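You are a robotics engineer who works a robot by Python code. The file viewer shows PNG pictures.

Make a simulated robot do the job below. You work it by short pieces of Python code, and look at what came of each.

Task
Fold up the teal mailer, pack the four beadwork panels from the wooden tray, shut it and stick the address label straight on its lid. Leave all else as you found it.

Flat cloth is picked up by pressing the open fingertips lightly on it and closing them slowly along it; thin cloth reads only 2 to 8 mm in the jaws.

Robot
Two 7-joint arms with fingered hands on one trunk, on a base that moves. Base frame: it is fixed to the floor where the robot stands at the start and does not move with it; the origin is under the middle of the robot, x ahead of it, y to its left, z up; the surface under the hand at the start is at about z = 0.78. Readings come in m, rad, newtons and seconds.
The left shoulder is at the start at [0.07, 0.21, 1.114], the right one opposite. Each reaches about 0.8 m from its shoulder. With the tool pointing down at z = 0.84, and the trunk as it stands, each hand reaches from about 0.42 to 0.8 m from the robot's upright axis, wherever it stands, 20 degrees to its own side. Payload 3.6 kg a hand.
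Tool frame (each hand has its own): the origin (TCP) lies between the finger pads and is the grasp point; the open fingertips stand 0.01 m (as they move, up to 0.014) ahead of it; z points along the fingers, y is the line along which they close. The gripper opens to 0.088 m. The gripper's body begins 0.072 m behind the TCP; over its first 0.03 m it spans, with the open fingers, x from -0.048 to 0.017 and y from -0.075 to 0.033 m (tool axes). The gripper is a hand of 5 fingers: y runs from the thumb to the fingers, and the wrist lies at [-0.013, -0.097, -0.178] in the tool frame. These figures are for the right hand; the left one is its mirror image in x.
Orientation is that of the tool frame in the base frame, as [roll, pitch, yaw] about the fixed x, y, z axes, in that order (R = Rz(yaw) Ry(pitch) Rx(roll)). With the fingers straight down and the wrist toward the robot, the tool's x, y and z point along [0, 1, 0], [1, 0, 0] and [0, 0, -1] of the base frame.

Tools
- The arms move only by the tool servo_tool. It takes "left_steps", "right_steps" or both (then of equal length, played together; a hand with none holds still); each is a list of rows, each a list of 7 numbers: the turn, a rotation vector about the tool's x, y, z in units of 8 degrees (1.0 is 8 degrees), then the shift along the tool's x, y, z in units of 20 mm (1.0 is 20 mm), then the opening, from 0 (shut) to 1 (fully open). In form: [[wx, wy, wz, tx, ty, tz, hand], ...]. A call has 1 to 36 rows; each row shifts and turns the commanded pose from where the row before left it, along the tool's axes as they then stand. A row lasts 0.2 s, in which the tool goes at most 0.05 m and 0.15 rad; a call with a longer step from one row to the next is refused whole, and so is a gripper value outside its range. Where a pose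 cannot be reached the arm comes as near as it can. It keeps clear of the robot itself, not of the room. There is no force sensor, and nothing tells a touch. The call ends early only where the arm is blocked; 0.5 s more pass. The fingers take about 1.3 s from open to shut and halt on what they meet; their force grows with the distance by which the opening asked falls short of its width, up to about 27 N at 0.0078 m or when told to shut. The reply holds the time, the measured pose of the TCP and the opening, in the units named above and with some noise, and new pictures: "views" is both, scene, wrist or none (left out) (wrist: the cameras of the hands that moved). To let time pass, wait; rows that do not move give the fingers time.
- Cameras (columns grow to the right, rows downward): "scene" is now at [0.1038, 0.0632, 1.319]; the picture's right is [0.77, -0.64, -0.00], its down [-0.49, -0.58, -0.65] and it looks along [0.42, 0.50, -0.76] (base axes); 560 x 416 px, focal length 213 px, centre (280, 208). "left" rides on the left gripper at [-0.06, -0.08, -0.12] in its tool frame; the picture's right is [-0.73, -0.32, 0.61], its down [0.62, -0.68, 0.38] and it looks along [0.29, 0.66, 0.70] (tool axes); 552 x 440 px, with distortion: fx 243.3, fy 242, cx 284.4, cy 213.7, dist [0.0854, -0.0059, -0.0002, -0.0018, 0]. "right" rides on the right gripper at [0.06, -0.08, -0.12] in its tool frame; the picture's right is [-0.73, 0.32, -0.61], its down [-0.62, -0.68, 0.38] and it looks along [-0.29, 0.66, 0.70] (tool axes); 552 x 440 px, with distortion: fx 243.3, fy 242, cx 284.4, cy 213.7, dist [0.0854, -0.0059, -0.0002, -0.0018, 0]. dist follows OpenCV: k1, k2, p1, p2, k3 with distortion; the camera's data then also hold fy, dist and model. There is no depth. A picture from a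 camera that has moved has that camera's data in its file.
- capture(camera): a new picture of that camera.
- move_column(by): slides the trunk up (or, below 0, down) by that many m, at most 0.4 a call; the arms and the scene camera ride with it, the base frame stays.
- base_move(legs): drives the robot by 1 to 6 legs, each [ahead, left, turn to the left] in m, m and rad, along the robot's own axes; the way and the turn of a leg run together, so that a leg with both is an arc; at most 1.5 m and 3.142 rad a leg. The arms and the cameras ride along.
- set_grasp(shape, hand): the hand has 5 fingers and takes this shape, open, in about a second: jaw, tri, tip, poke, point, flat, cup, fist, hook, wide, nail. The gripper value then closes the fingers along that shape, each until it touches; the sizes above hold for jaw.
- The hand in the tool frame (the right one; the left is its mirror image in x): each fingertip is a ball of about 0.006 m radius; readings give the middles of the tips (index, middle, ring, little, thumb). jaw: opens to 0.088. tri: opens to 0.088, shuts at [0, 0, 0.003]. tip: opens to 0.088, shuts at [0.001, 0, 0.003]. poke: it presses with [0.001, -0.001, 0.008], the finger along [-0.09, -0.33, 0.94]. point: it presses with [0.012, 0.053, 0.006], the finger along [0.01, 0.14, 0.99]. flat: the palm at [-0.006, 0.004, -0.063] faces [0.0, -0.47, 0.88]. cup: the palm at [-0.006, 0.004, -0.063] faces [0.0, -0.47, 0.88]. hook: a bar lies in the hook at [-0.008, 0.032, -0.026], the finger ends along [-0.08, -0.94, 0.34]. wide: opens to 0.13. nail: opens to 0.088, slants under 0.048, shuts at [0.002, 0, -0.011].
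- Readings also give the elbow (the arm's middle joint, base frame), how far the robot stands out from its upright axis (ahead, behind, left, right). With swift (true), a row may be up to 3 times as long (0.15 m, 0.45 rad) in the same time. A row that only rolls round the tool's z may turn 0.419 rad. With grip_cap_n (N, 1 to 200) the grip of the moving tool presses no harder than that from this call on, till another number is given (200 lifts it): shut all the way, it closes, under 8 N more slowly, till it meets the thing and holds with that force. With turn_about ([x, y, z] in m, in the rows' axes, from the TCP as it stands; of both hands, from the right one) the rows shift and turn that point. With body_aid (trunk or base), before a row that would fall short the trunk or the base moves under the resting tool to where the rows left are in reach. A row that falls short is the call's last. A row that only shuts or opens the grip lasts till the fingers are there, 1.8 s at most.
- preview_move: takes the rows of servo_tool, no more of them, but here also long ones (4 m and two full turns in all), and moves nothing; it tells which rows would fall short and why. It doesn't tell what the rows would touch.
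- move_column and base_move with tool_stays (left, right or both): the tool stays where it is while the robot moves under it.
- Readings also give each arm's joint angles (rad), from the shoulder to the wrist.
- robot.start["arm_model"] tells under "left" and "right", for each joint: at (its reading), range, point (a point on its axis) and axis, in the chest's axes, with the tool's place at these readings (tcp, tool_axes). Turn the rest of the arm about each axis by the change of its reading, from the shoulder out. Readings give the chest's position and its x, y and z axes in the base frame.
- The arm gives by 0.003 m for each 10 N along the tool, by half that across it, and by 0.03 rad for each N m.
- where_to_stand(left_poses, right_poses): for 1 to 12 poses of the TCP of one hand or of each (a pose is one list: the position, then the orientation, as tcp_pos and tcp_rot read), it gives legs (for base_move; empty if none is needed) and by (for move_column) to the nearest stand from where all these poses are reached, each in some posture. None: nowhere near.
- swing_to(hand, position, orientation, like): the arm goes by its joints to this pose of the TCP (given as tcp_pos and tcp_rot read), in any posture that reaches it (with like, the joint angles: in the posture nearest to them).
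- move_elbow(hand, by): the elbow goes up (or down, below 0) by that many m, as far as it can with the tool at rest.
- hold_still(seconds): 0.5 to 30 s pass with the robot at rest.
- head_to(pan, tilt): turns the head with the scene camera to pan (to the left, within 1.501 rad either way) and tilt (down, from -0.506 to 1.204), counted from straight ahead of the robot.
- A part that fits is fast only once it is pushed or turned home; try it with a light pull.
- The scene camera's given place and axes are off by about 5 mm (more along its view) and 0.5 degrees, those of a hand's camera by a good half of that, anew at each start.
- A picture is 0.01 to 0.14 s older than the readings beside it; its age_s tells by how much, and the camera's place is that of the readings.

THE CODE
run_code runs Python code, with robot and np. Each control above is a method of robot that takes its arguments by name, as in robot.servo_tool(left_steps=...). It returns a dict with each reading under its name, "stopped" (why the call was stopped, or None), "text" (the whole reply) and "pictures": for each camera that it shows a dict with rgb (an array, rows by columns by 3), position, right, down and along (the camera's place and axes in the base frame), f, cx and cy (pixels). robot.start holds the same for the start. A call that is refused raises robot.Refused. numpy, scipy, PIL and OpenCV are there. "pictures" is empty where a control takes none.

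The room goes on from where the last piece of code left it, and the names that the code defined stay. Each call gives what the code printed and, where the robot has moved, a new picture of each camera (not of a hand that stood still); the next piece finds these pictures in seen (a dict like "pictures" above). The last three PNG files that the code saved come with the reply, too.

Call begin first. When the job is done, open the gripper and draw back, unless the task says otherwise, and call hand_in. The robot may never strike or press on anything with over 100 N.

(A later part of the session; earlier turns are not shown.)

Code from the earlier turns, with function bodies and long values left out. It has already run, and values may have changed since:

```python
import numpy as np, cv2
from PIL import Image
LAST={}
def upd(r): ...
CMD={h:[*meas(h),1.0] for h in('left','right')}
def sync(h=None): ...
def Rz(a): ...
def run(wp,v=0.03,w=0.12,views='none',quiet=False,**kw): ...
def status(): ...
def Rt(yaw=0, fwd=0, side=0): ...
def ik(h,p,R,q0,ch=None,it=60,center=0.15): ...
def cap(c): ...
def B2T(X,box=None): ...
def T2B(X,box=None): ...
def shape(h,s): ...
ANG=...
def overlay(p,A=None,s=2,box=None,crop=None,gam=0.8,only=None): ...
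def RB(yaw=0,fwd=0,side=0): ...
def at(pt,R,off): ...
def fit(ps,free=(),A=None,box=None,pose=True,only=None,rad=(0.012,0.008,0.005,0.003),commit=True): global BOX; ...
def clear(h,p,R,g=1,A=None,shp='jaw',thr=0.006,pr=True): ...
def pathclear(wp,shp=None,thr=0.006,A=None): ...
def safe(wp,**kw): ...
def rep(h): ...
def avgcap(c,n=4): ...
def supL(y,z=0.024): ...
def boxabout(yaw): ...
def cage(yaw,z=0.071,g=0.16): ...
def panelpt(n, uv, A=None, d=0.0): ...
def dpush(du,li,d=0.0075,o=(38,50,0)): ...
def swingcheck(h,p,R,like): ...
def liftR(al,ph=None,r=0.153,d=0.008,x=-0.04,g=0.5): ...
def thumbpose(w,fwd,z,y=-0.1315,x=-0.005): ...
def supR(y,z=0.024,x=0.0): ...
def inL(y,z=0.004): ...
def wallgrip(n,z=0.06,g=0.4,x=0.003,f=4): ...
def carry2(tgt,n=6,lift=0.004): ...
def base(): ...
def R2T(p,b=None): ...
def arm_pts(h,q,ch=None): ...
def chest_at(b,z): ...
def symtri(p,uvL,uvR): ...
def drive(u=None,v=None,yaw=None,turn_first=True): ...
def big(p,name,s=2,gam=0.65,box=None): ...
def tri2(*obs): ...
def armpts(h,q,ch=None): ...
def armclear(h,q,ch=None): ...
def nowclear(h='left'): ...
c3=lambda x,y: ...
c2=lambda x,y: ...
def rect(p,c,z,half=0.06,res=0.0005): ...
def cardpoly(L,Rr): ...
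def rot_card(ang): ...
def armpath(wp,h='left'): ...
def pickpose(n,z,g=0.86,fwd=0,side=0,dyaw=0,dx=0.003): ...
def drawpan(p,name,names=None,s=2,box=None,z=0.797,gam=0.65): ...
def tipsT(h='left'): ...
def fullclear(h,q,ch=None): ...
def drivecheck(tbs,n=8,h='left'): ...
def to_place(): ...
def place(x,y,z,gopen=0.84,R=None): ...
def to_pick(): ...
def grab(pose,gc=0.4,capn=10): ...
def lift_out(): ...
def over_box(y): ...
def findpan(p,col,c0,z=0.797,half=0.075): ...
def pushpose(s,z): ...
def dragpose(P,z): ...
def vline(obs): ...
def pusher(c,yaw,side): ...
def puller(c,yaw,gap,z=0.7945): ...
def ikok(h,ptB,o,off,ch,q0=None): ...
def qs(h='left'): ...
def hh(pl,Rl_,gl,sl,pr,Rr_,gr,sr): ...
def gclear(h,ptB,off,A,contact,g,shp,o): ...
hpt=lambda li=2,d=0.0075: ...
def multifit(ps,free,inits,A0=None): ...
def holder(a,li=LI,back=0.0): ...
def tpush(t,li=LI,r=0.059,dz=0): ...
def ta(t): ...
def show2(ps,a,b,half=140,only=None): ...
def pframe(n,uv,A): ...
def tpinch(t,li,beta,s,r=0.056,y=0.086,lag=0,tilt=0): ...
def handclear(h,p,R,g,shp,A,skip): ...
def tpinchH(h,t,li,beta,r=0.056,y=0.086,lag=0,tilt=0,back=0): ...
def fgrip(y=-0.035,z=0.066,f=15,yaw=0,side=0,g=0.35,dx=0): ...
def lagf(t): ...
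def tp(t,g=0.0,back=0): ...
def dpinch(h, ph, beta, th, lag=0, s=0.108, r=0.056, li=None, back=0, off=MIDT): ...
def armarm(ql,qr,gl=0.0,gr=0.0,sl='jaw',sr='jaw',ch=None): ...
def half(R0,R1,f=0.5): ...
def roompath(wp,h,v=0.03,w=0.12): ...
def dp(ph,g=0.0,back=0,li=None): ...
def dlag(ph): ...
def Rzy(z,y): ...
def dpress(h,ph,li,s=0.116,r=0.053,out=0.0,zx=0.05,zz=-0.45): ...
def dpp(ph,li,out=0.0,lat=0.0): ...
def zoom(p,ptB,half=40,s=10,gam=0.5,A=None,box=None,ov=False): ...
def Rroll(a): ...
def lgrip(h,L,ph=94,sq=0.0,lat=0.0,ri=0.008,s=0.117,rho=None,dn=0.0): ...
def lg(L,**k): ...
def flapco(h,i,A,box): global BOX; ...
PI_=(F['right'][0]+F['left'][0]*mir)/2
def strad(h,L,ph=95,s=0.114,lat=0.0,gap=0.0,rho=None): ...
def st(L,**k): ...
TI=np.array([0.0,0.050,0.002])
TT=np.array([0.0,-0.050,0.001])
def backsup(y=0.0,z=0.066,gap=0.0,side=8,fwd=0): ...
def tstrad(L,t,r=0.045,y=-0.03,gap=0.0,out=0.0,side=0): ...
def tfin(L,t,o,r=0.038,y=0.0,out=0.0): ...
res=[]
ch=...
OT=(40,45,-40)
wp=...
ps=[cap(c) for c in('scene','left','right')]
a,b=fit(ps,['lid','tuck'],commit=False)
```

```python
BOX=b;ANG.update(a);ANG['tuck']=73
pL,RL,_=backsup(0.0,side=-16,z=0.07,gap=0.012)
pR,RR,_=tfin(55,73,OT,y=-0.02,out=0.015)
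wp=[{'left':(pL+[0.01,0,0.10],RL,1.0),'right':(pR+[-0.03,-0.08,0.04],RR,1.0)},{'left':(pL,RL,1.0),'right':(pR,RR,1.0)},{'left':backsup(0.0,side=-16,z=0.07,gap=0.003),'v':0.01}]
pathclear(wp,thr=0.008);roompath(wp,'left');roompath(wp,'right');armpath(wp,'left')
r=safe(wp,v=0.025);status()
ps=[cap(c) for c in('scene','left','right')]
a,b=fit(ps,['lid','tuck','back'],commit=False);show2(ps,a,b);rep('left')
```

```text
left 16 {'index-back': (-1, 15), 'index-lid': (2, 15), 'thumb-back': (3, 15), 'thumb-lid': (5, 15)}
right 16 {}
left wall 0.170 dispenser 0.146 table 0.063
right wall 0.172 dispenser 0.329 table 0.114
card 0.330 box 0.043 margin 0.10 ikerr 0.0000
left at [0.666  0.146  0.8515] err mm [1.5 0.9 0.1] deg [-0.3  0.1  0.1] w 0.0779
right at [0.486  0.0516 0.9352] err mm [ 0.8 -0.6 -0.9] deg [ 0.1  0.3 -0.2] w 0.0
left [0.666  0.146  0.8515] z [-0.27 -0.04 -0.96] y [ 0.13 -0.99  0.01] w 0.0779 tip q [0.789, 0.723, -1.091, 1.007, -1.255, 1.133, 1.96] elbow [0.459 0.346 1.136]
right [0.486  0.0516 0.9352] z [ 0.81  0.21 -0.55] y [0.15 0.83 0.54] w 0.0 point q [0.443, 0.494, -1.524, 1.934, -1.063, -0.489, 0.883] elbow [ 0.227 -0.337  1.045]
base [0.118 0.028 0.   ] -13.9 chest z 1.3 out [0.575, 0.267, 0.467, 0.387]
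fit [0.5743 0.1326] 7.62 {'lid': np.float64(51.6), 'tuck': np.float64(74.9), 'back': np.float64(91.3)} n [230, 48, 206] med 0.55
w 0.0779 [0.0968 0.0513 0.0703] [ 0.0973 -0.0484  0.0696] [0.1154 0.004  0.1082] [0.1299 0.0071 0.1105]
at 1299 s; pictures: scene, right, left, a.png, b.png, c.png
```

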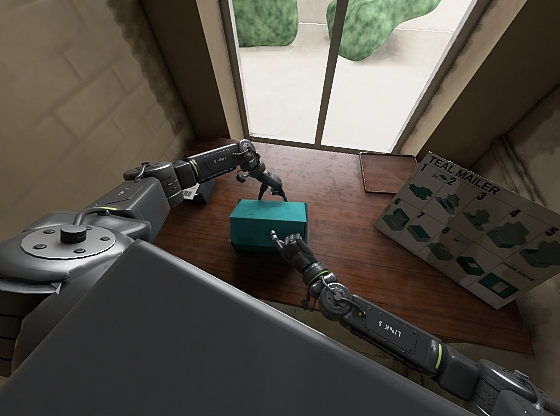

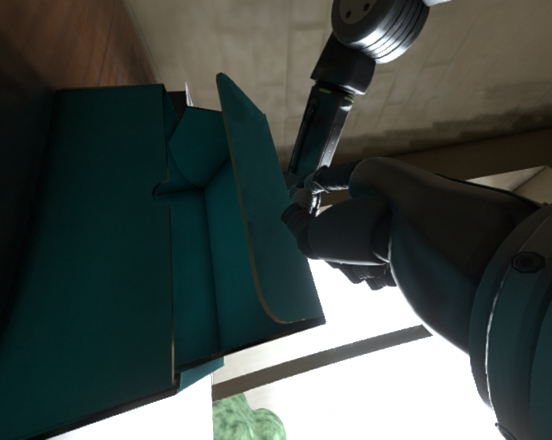

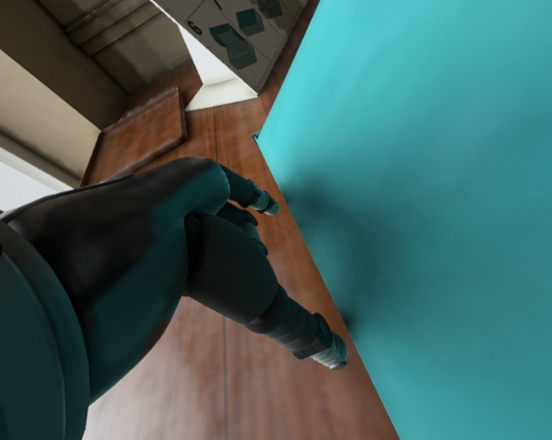

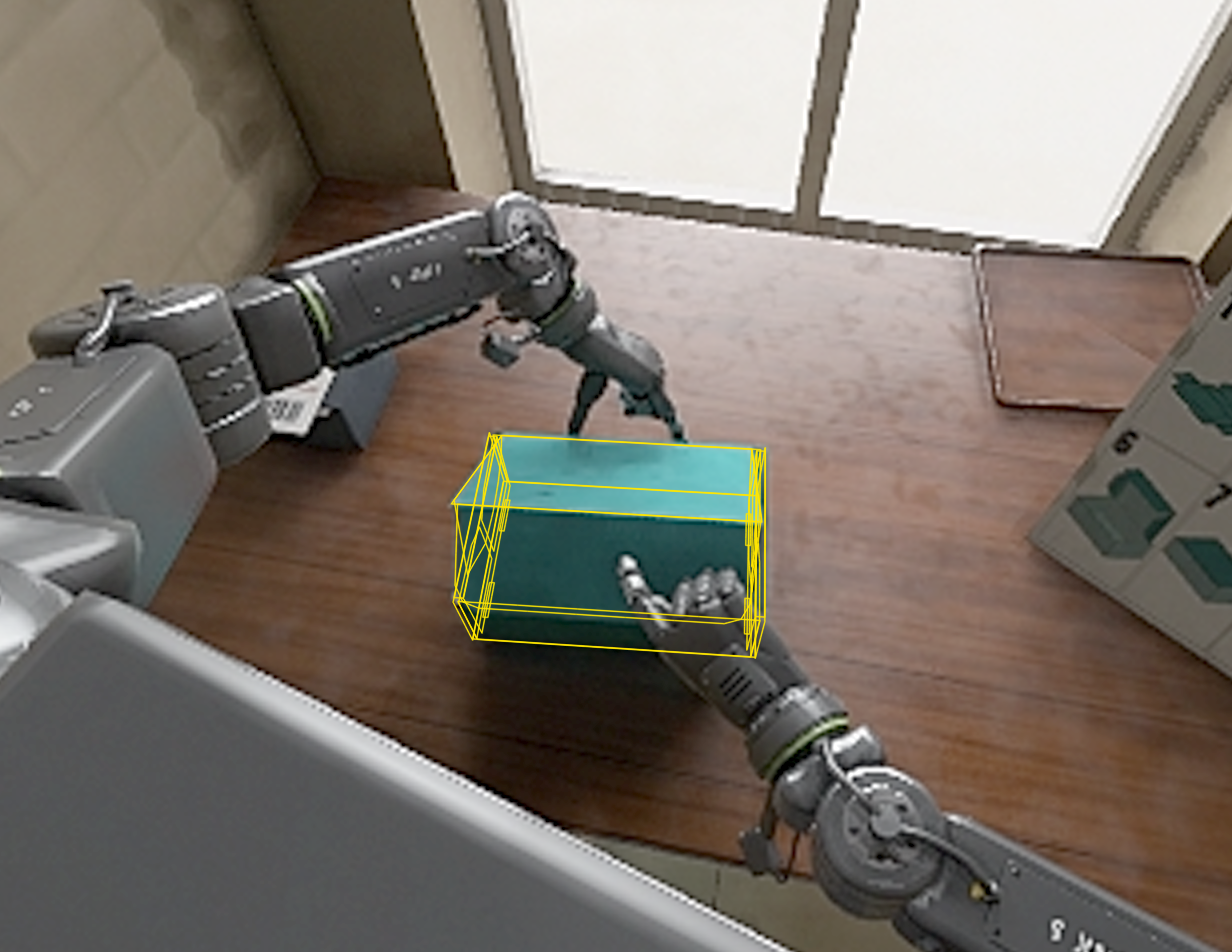

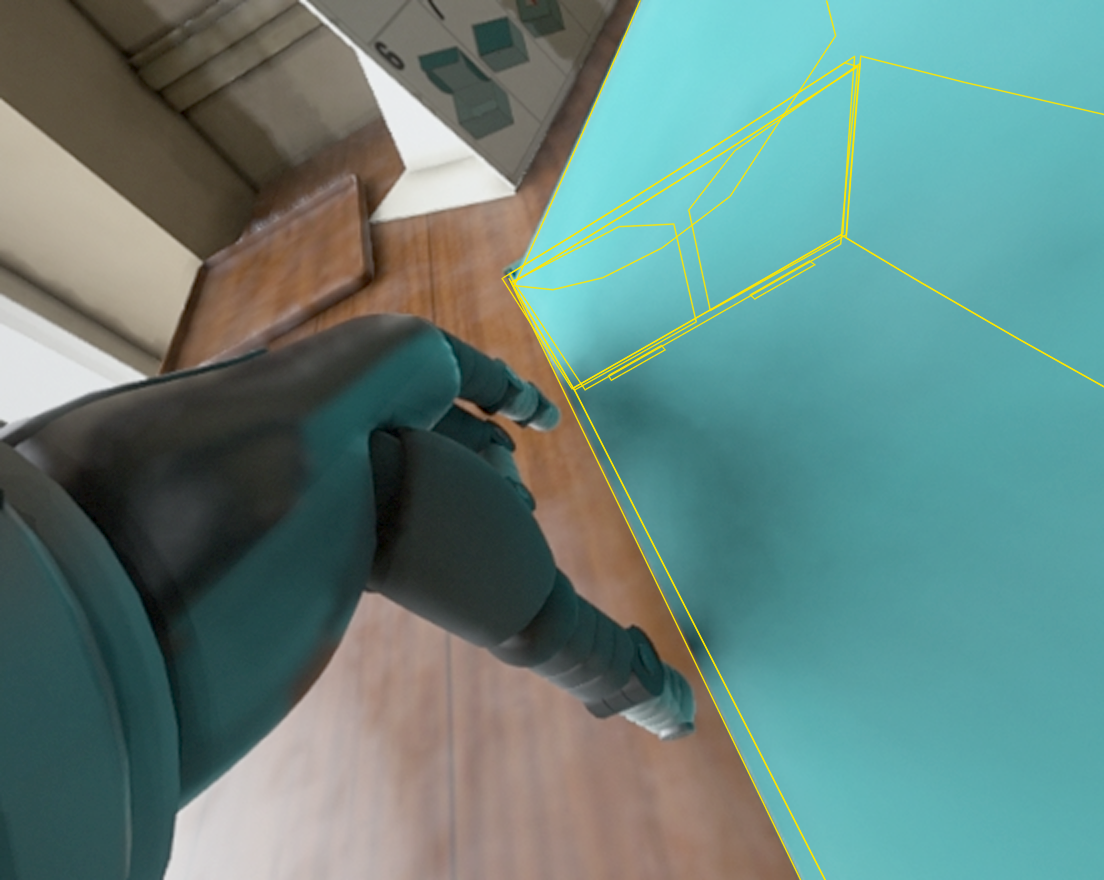

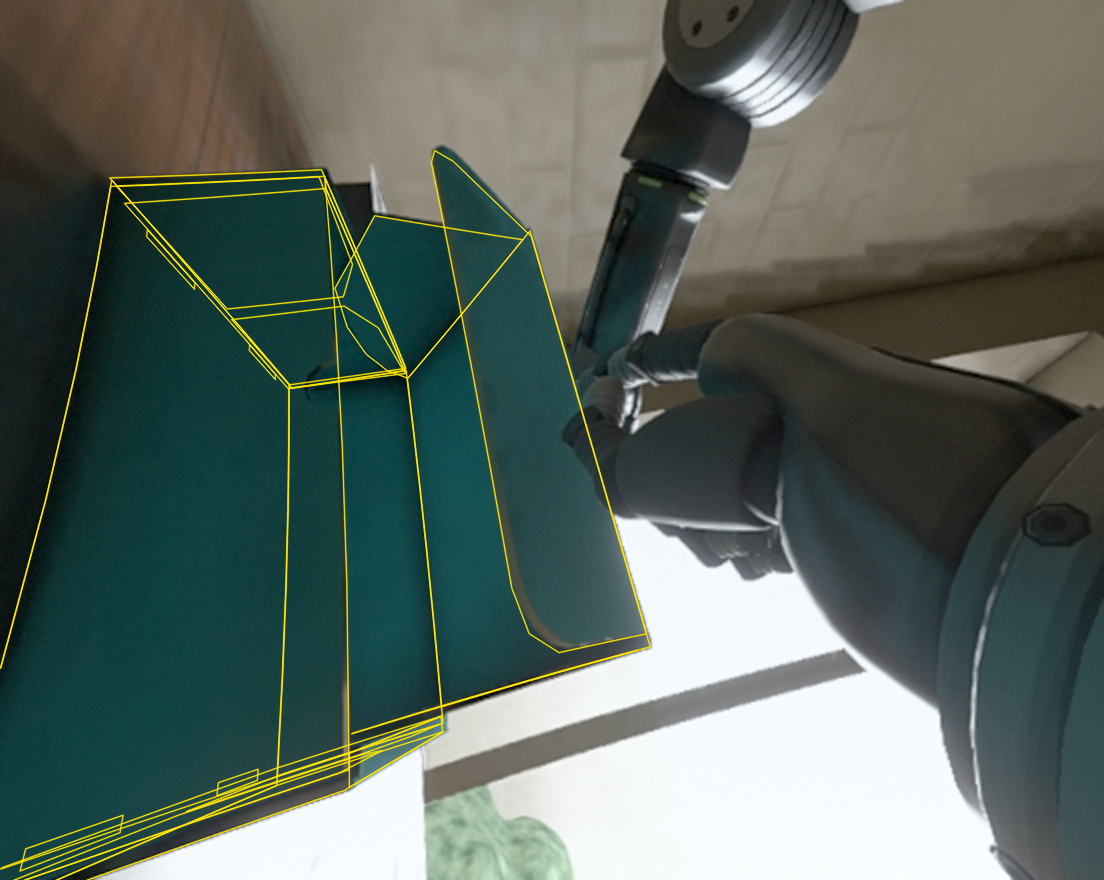

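```python
a,b=fit(ps,['lid','tuck'],A=dict(back=90,lid=53,tuck=75),box=dict(c=np.array([0.573,0.1326]),yaw=7.6))
pl=CMD['left'][0]+Rz(BOX['yaw'])@np.array([-0.004,0,0])
L0=ANG['lid']
wp=[{'left':(pl,None,1.0),'right':tfin(L0,75,OT,y=-0.02,out=0.003)}]+[{'right':tfin(L0+d,t,OT,y=-0.02)} for d,t in((0,80),(0.5,88),(1,96),(1.5,103),(2,109))]
r=safe(wp,v=0.006)
ps=[cap(c) for c in('scene','left','right')]
a,b=multifit(ps,['lid','tuck'],[(dict(lid=l,tuck=t),BOX) for l,t in((55,106),(54,100),(57,102))]);show2(ps,a,b);rep('left')
```

```text
fit [0.5727 0.1322] 7.57 {'lid': np.float64(53.0), 'tuck': np.float64(74.6)} n [221, 47, 204] med 0.54
left at [0.6616 0.146  0.8506] err mm [ 1.   1.4 -0.8] deg [-0.3  0.1  0.1] w 0.0779
right at [0.5082 0.0546 0.903 ] err mm [-0.1 -0.1  1.6] deg [0.4 0.1 0.2] w 0.0807
fit [0.5792 0.1327] 8.07 {'lid': (57.5), 'tuck': (92.2)} n [263, 20, 104] med 0.48
fit [0.5792 0.1326] 8.09 {'lid': (57.5), 'tuck': (92.1)} n [260, 20, 99] med 0.47
fit [0.5789 0.1326] 8.09 {'lid': (57.1), 'tuck': (94.6)} n [258, 19, 97] med 0.49
w 0.0779 [0.0903 0.0514 0.0687] [ 0.0897 -0.0472  0.0687] [0.1078 0.0052 0.1073] [0.1223 0.0083 0.1096]
at 1305 s; pictures: scene, right, a.png, b.png, c.png
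```

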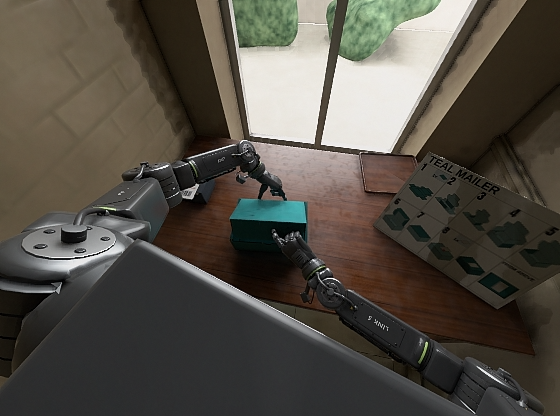

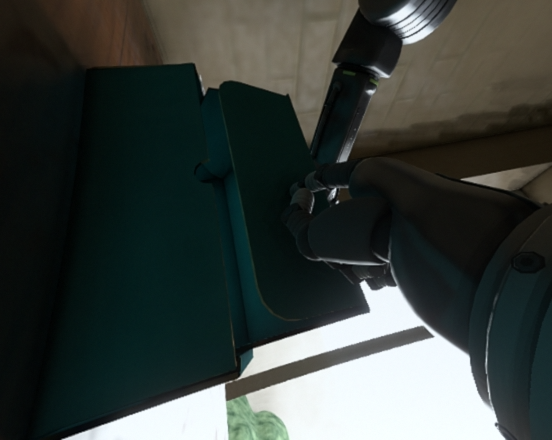

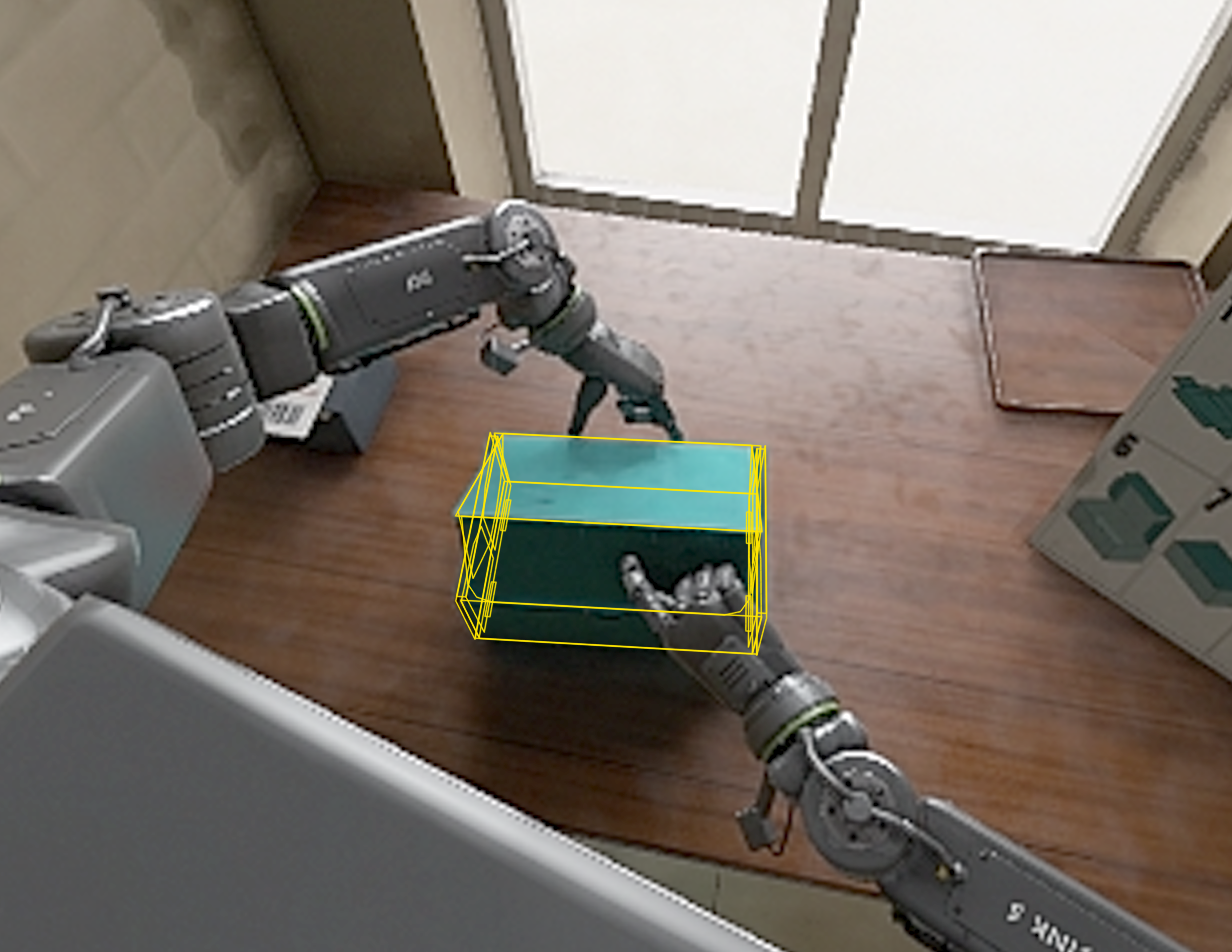

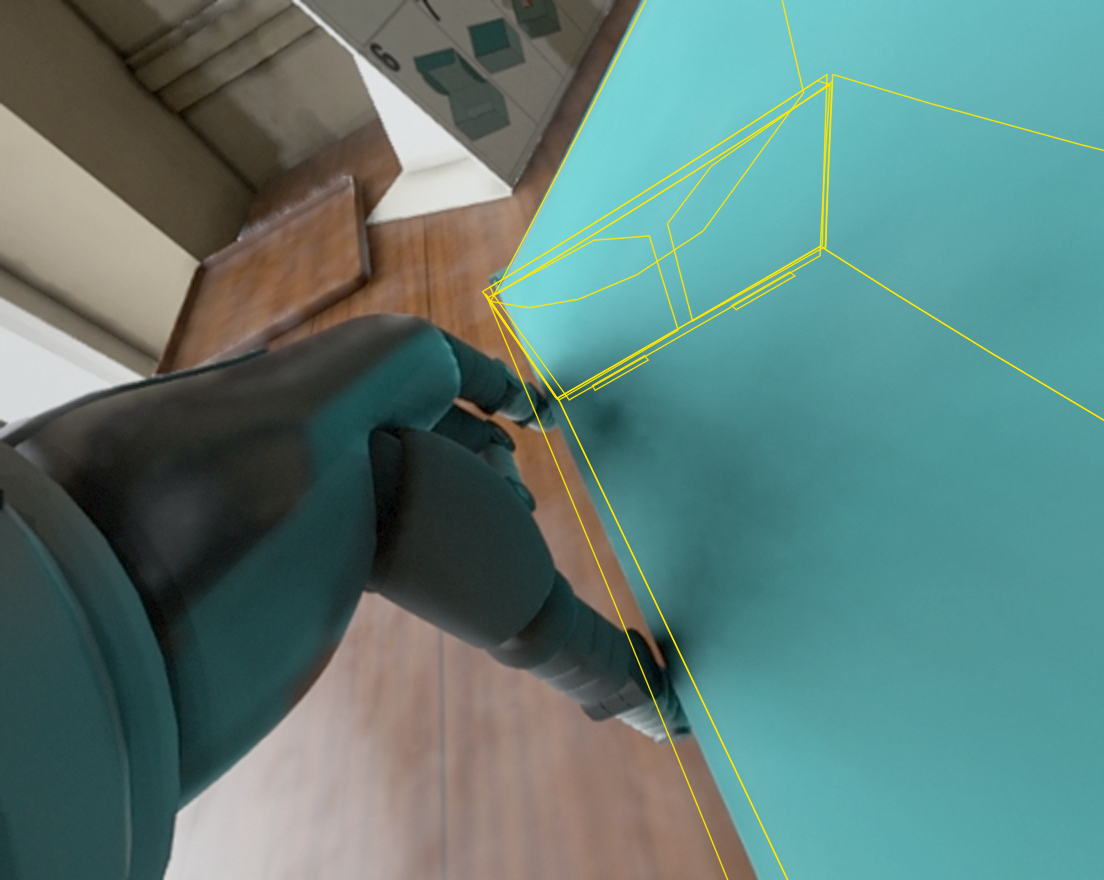

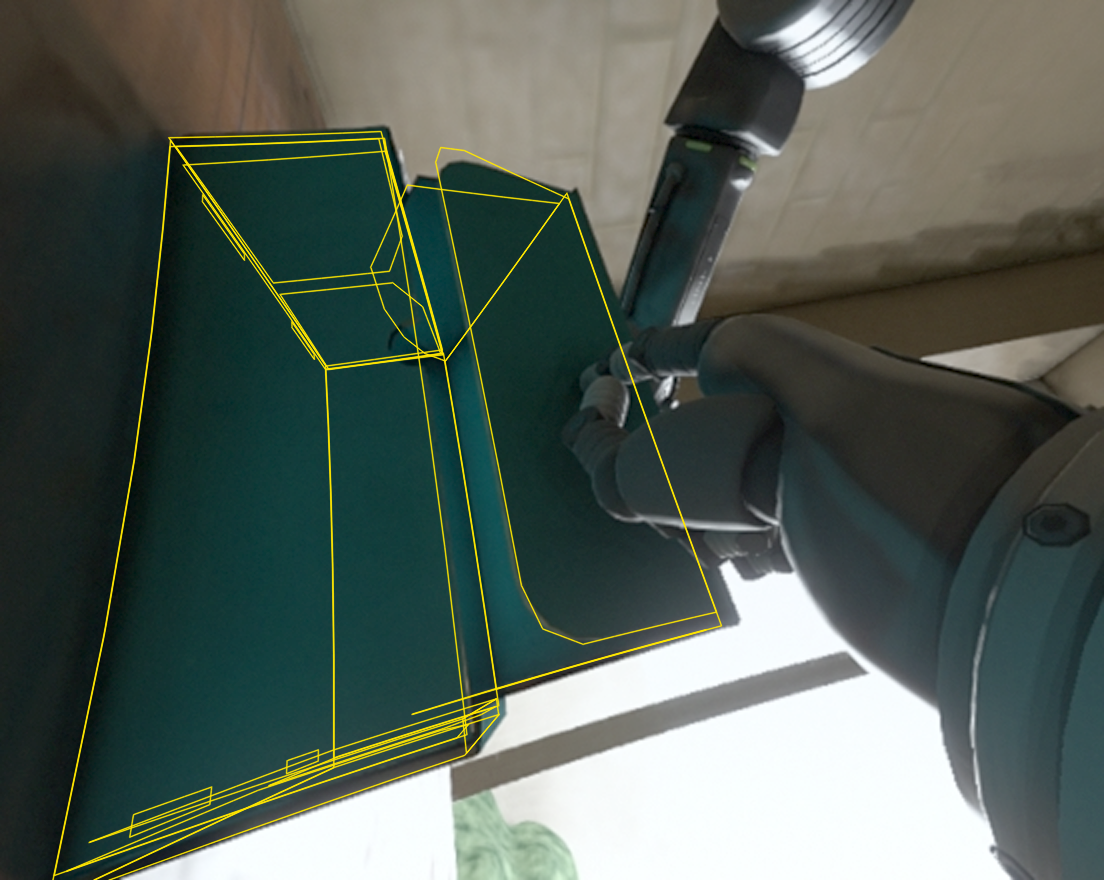

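```python
pr_=avgcap('right');psn=avgcap('scene');pl_=avgcap('left')
inits=[(dict(lid=l,tuck=t),dict(c=np.array([x,0.1326]),yaw=7.8)) for l,t,x in((55,102,0.575),(55,99,0.576),(56,104,0.574),(54,100,0.577))]
a,b=multifit([pr_],['lid','tuck'],inits)
a2,b2=multifit([pr_,psn,pl_],['lid','tuck'],[(a,b)])
def tuckinfo(a):
    tip=panelpt('tuck',(0.401,0),a,-0.0015);fw=panelpt('front',(-0.1655,0),a,0.0015);print('tip outer',np.round(tip,4),'wall inner top',np.round(fw,4),'clear x %.1f mm, above %.1f mm'%((tip[0]-fw[0])*1e3,(tip[2]-fw[2])*1e3))
tuckinfo(a);tuckinfo(a2)
Image.fromarray(overlay(pr_,a,3,box=b,gam=0.5,crop=(0,30,420,440))).save('a.png');big(pr_,'b.png',3,0.5,(0,30,420,440))
```

```text
fit [0.5745 0.132 ] 7.91 {'lid': (56.9), 'tuck': (103.9)} n [159] med 0.41
fit [0.5747 0.1319] 7.85 {'lid': (56.9), 'tuck': (103.9)} n [159] med 0.4
fit [0.5746 0.1319] 7.85 {'lid': (56.9), 'tuck': (103.8)} n [159] med 0.4
fit [0.5758 0.1323] 8.29 {'lid': (56.8), 'tuck': (104.0)} n [153, 251, 41] med 0.53
tip outer [-0.0785  0.      0.1011] wall inner top [-0.081   0.      0.0855] clear x 2.5 mm, above 15.6 mm
tip outer [-0.0783 -0.      0.1013] wall inner top [-0.081   0.      0.0855] clear x 2.7 mm, above 15.8 mm
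at 1309 s; pictures: a.png, b.png
```

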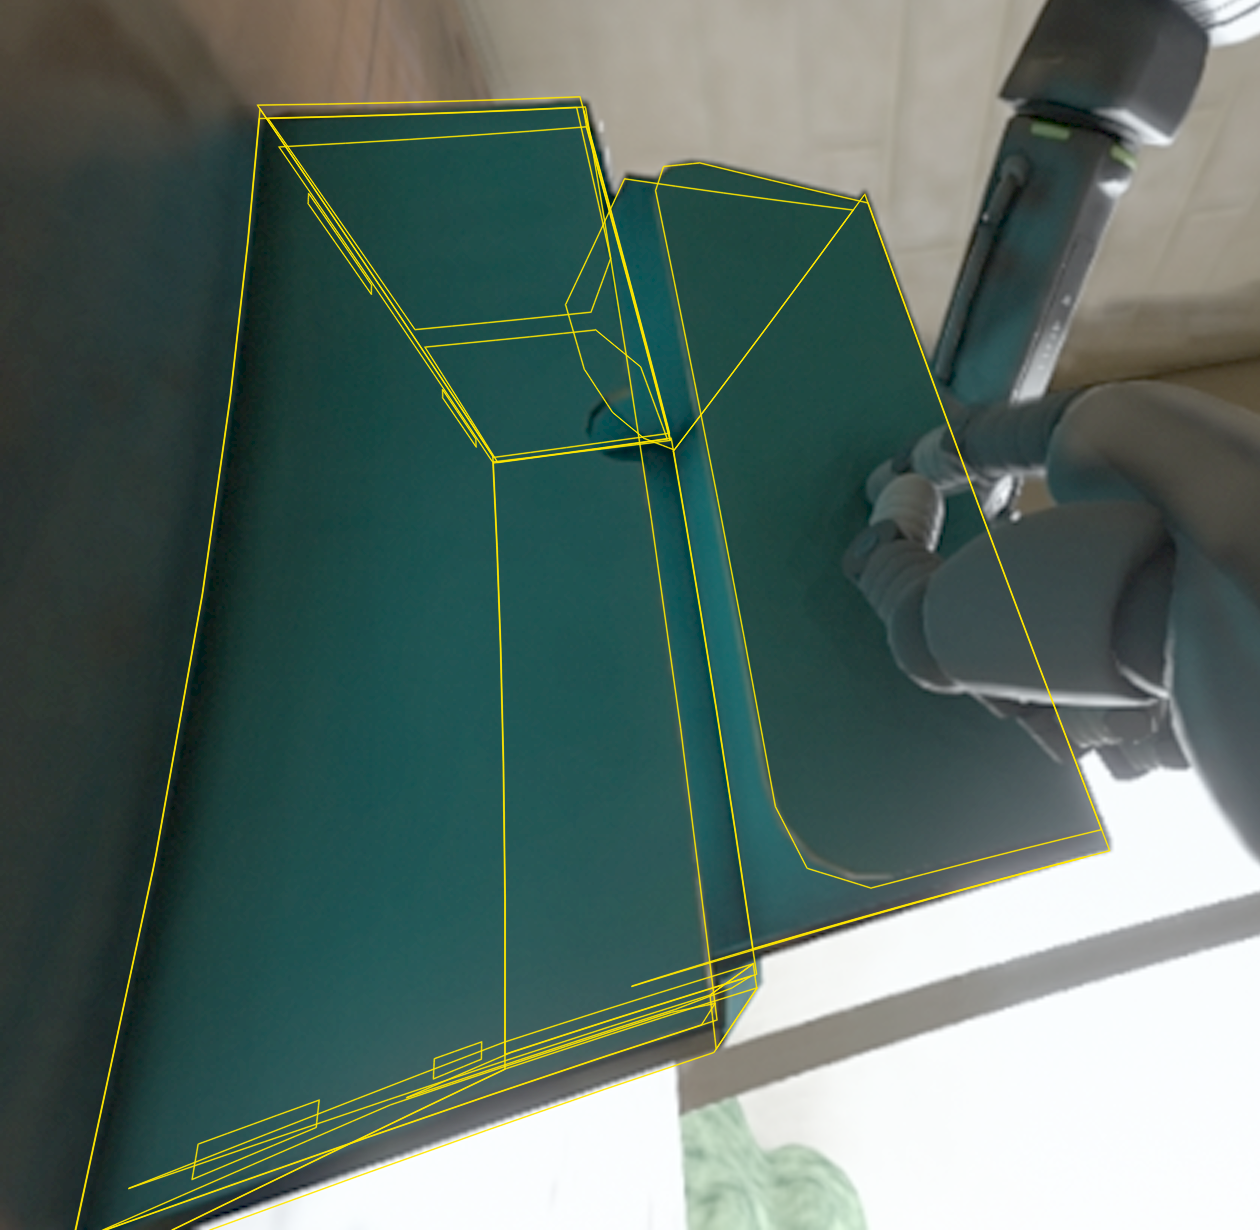

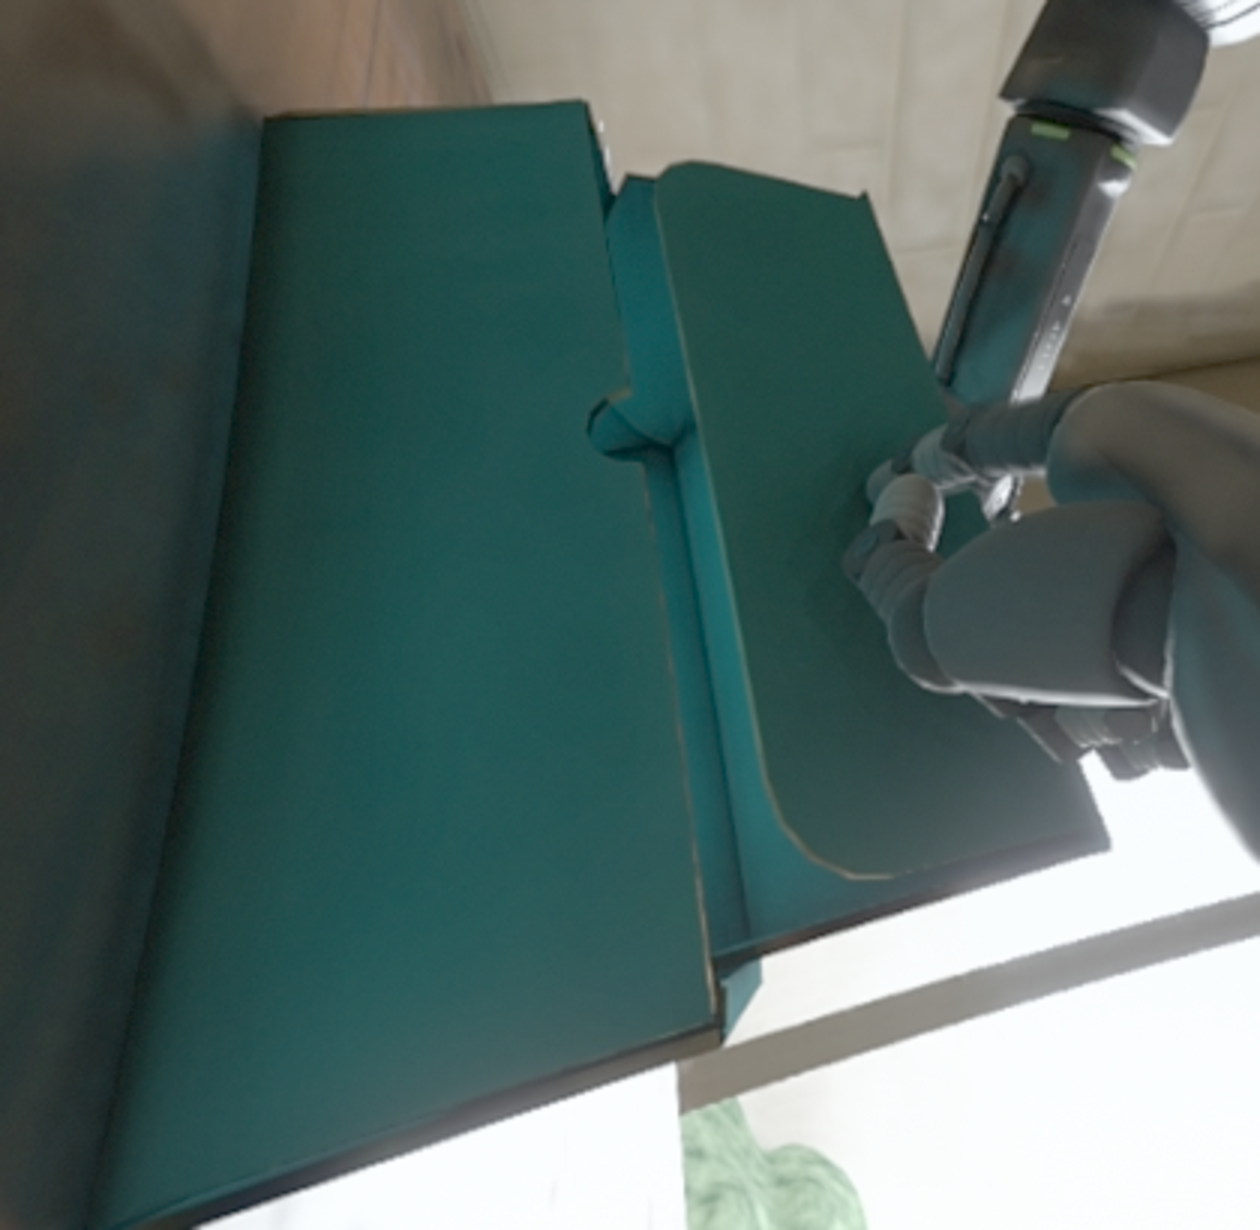

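```python
r=safe([{'right':tfin(L,t,OT,y=-0.02)} for L,t in((56,111.5),(59,112),(62,112),(65,111))],v=0.005)
pr_=avgcap('right',2)
a,b=multifit([pr_],['lid','tuck'],[(dict(lid=l,tuck=t),b) for l,t in((66,106),(63,105),(60,104),(66,102))]);tuckinfo(a)
Image.fromarray(overlay(pr_,a,3,box=b,gam=0.5,crop=(0,0,420,440))).save('a.png');big(pr_,'b.png',3,0.5,(0,0,420,440))
```

```text
right at [0.5027 0.0552 0.8751] err mm [0.7 1.4 0.8] deg [0.3 0.2 0.1] w 0.0807
fit [0.5778 0.1412] 8.37 {'lid': (54.2), 'tuck': (133.1)} n [69] med 0.17
fit [0.5785 0.136 ] 8.54 {'lid': (61.1), 'tuck': (105.1)} n [57] med 0.2
fit [0.5786 0.1358] 8.56 {'lid': (62.8), 'tuck': (105.2)} n [49] med 0.17
tip outer [-0.0396  0.      0.103 ] wall inner top [-0.081   0.      0.0855] clear x 41.5 mm, above 17.5 mm
at 1313 s; pictures: scene, right, left, a.png, b.png
```

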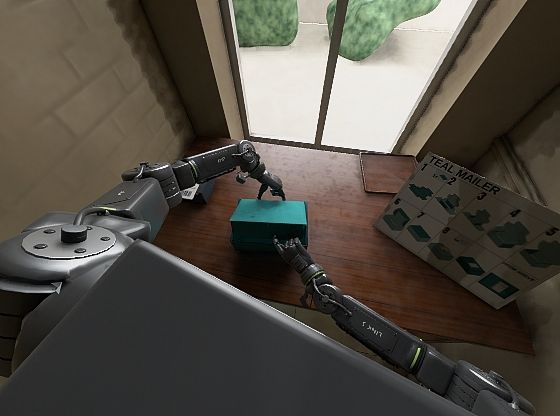

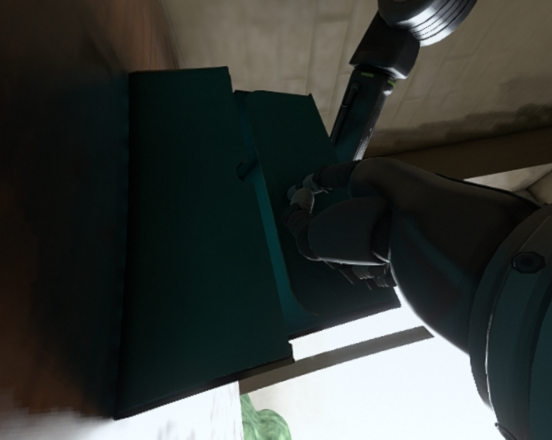

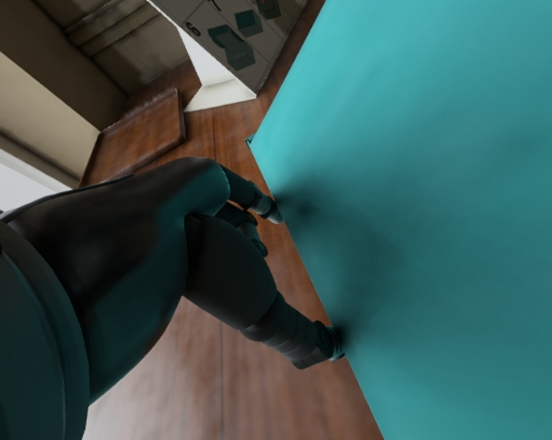

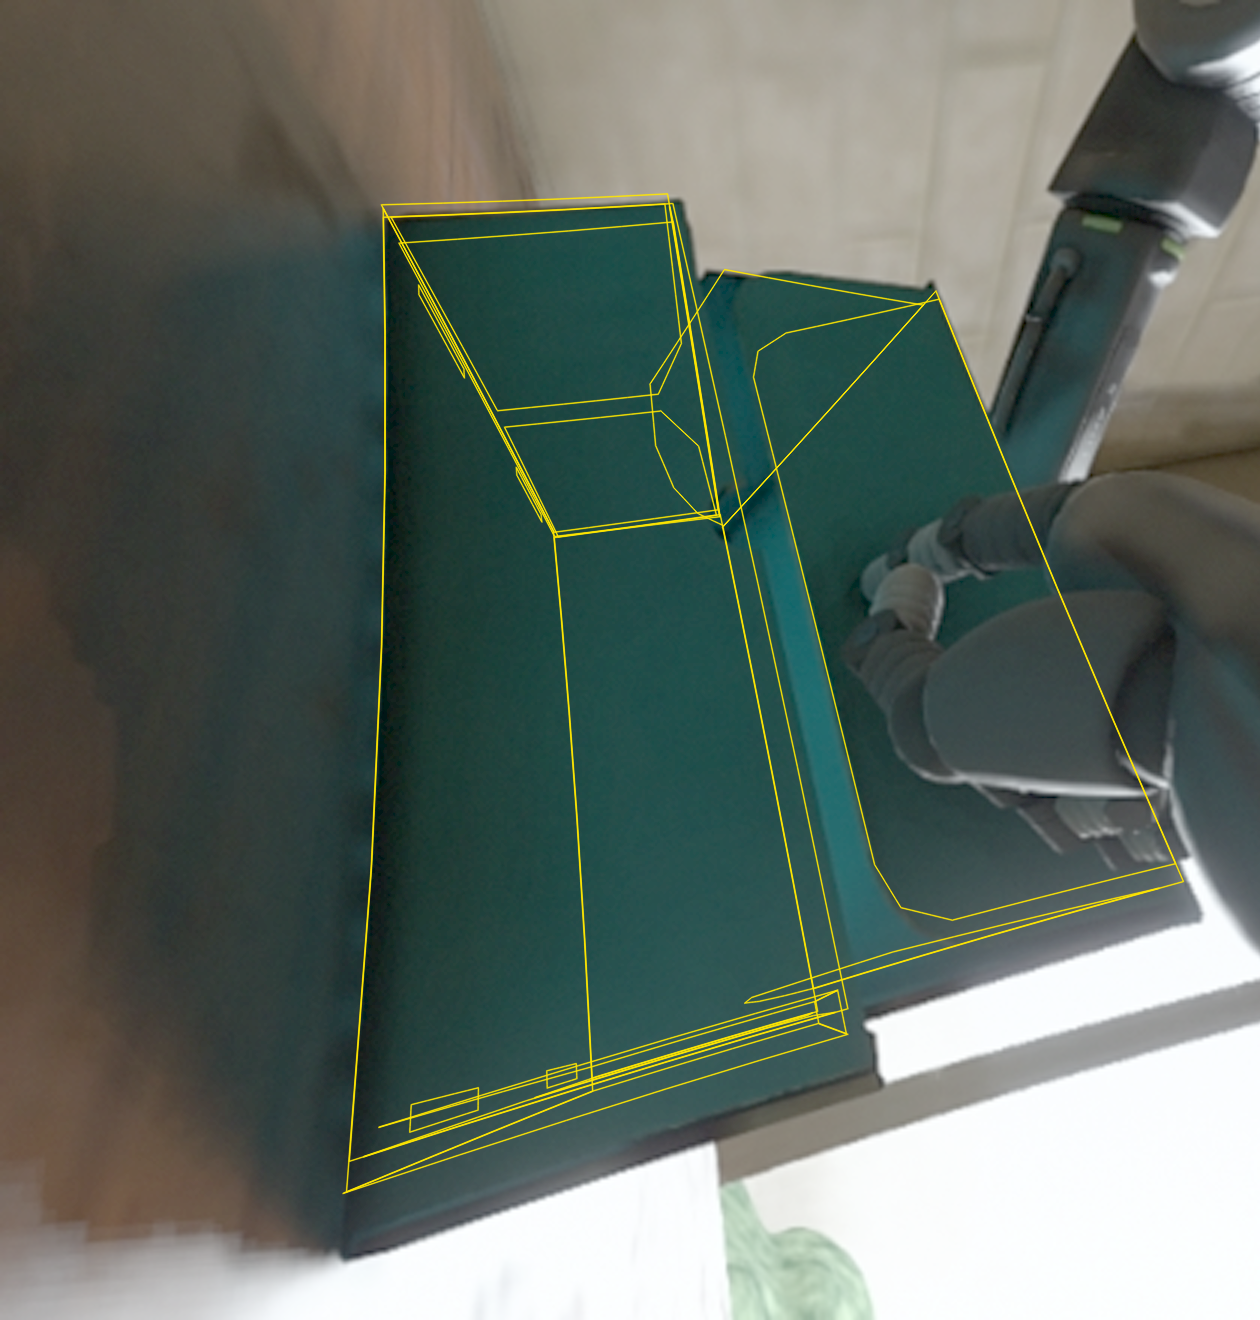

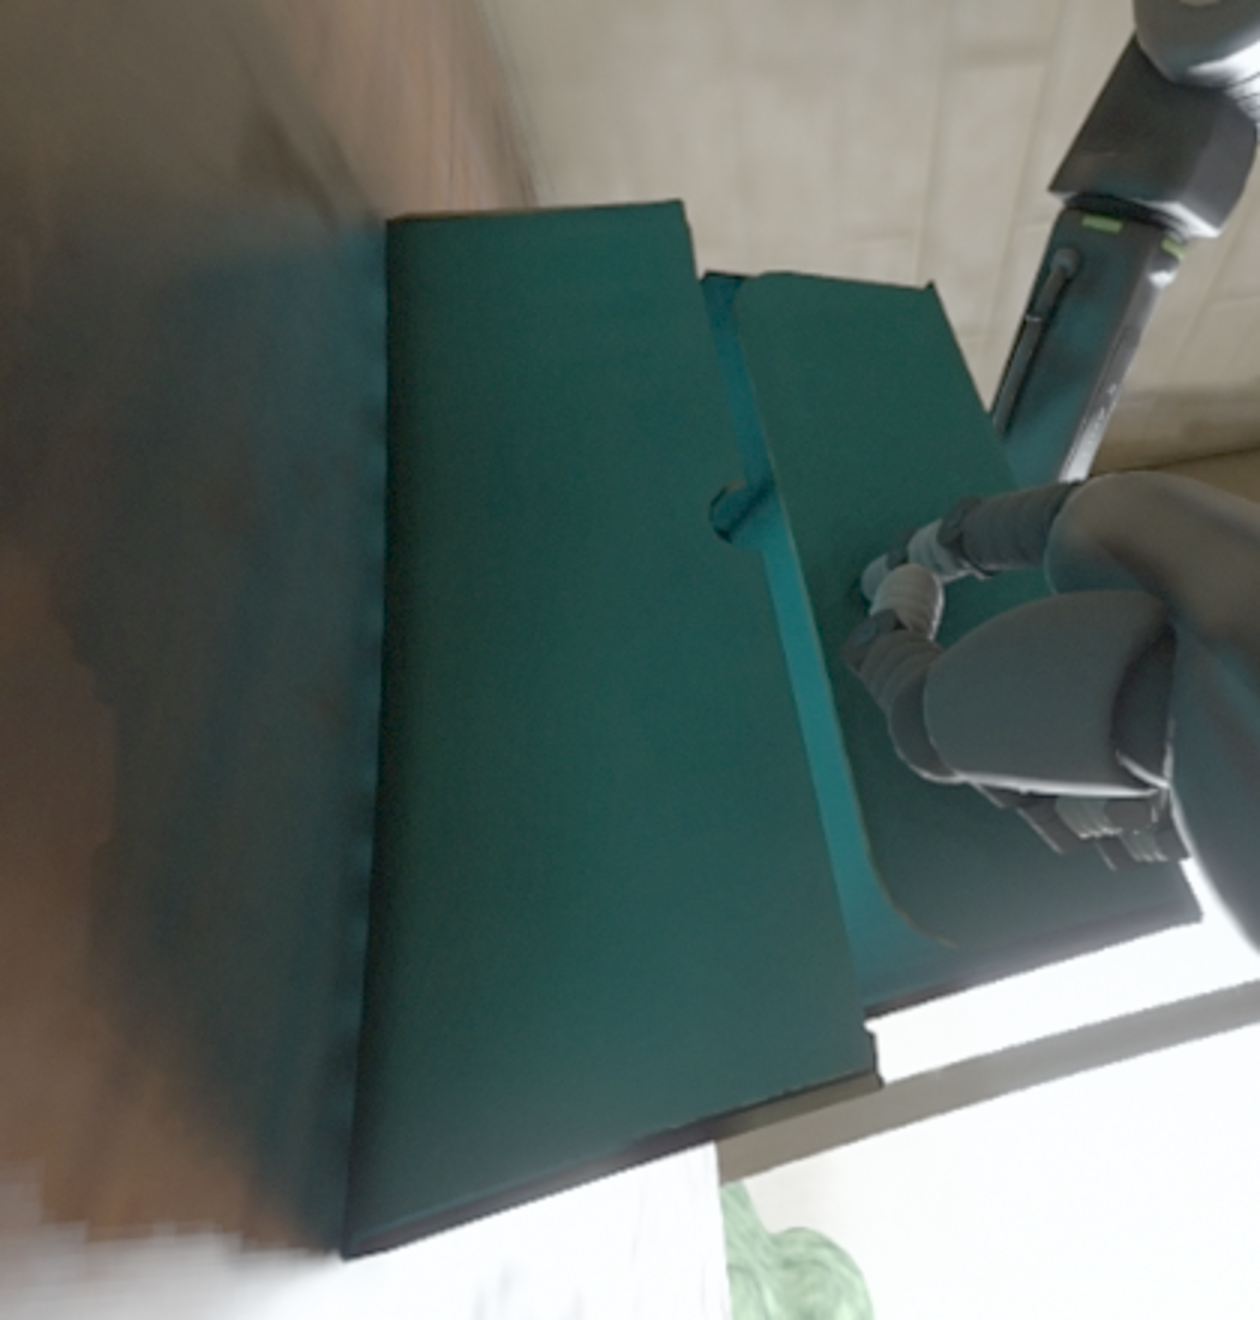

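```python
pr,Rr=CMD['right'][:2]
r=safe([{'right':(pr+RB()@np.zeros(3)+Rz(BOX['yaw'])@np.array([-0.02,0,0.008]),None,1.0)},{'right':(pr+Rz(BOX['yaw'])@np.array([-0.06,0,0.03]),None,1.0)}],v=0.01)
pl,Rl=CMD['left'][:2]
r=safe([{'left':(pl+[0.012,0,0],None,1.0)},{'left':(pl+[0.015,0,0.10],None,1.0)}],v=0.02)
r=run([{'left':(None,None,0.0),'n':1},{'left':(None,None,0.0),'n':3}])
ps=[cap(c) for c in('scene','left','right')]
a,b=multifit(ps,['lid','tuck'],[(dict(lid=l,tuck=t),dict(c=np.array([0.576,0.1325]),yaw=8)) for l,t in((56,78),(54,75),(57,82))]);tuckinfo(a)
show2(ps,a,b);print(np.round(LAST['left_fingertips'],4))
```

```text
right at [0.4437 0.0458 0.9045] err mm [ 1.2 -0.1  0.2] deg [ 0.   0.3 -0.1] w 0.0
left at [0.6766 0.1461 0.9507] err mm [ 1.1  1.5 -0.7] deg [-0.2  0.   0.2] w 0.0812
left at [0.6765 0.1461 0.9505] err mm [ 0.9  1.5 -0.9] deg [-0.3  0.   0.2] w 0.0001
fit [0.575  0.1317] 7.72 {'lid': (48.6), 'tuck': (79.3)} n [290, 71, 90] med 0.49
fit [0.5749 0.1316] 7.75 {'lid': (48.5), 'tuck': (75.6)} n [290, 67, 79] med 0.49
fit [0.5749 0.1318] 7.79 {'lid': (48.5), 'tuck': (77.2)} n [290, 68, 76] med 0.49
tip outer [-0.0989  0.      0.1453] wall inner top [-0.081   0.      0.0855] clear x -17.9 mm, above 59.8 mm
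[[-0.0055 -0.0185 -0.0071]
 [ 0.0065 -0.0006 -0.0436]
 [ 0.0206 -0.0057 -0.0513]
 [ 0.0305 -0.0056 -0.0563]
 [ 0.0045  0.0078 -0.0029]]
at 1324 s; pictures: scene, right, left, a.png, b.png, c.png
```

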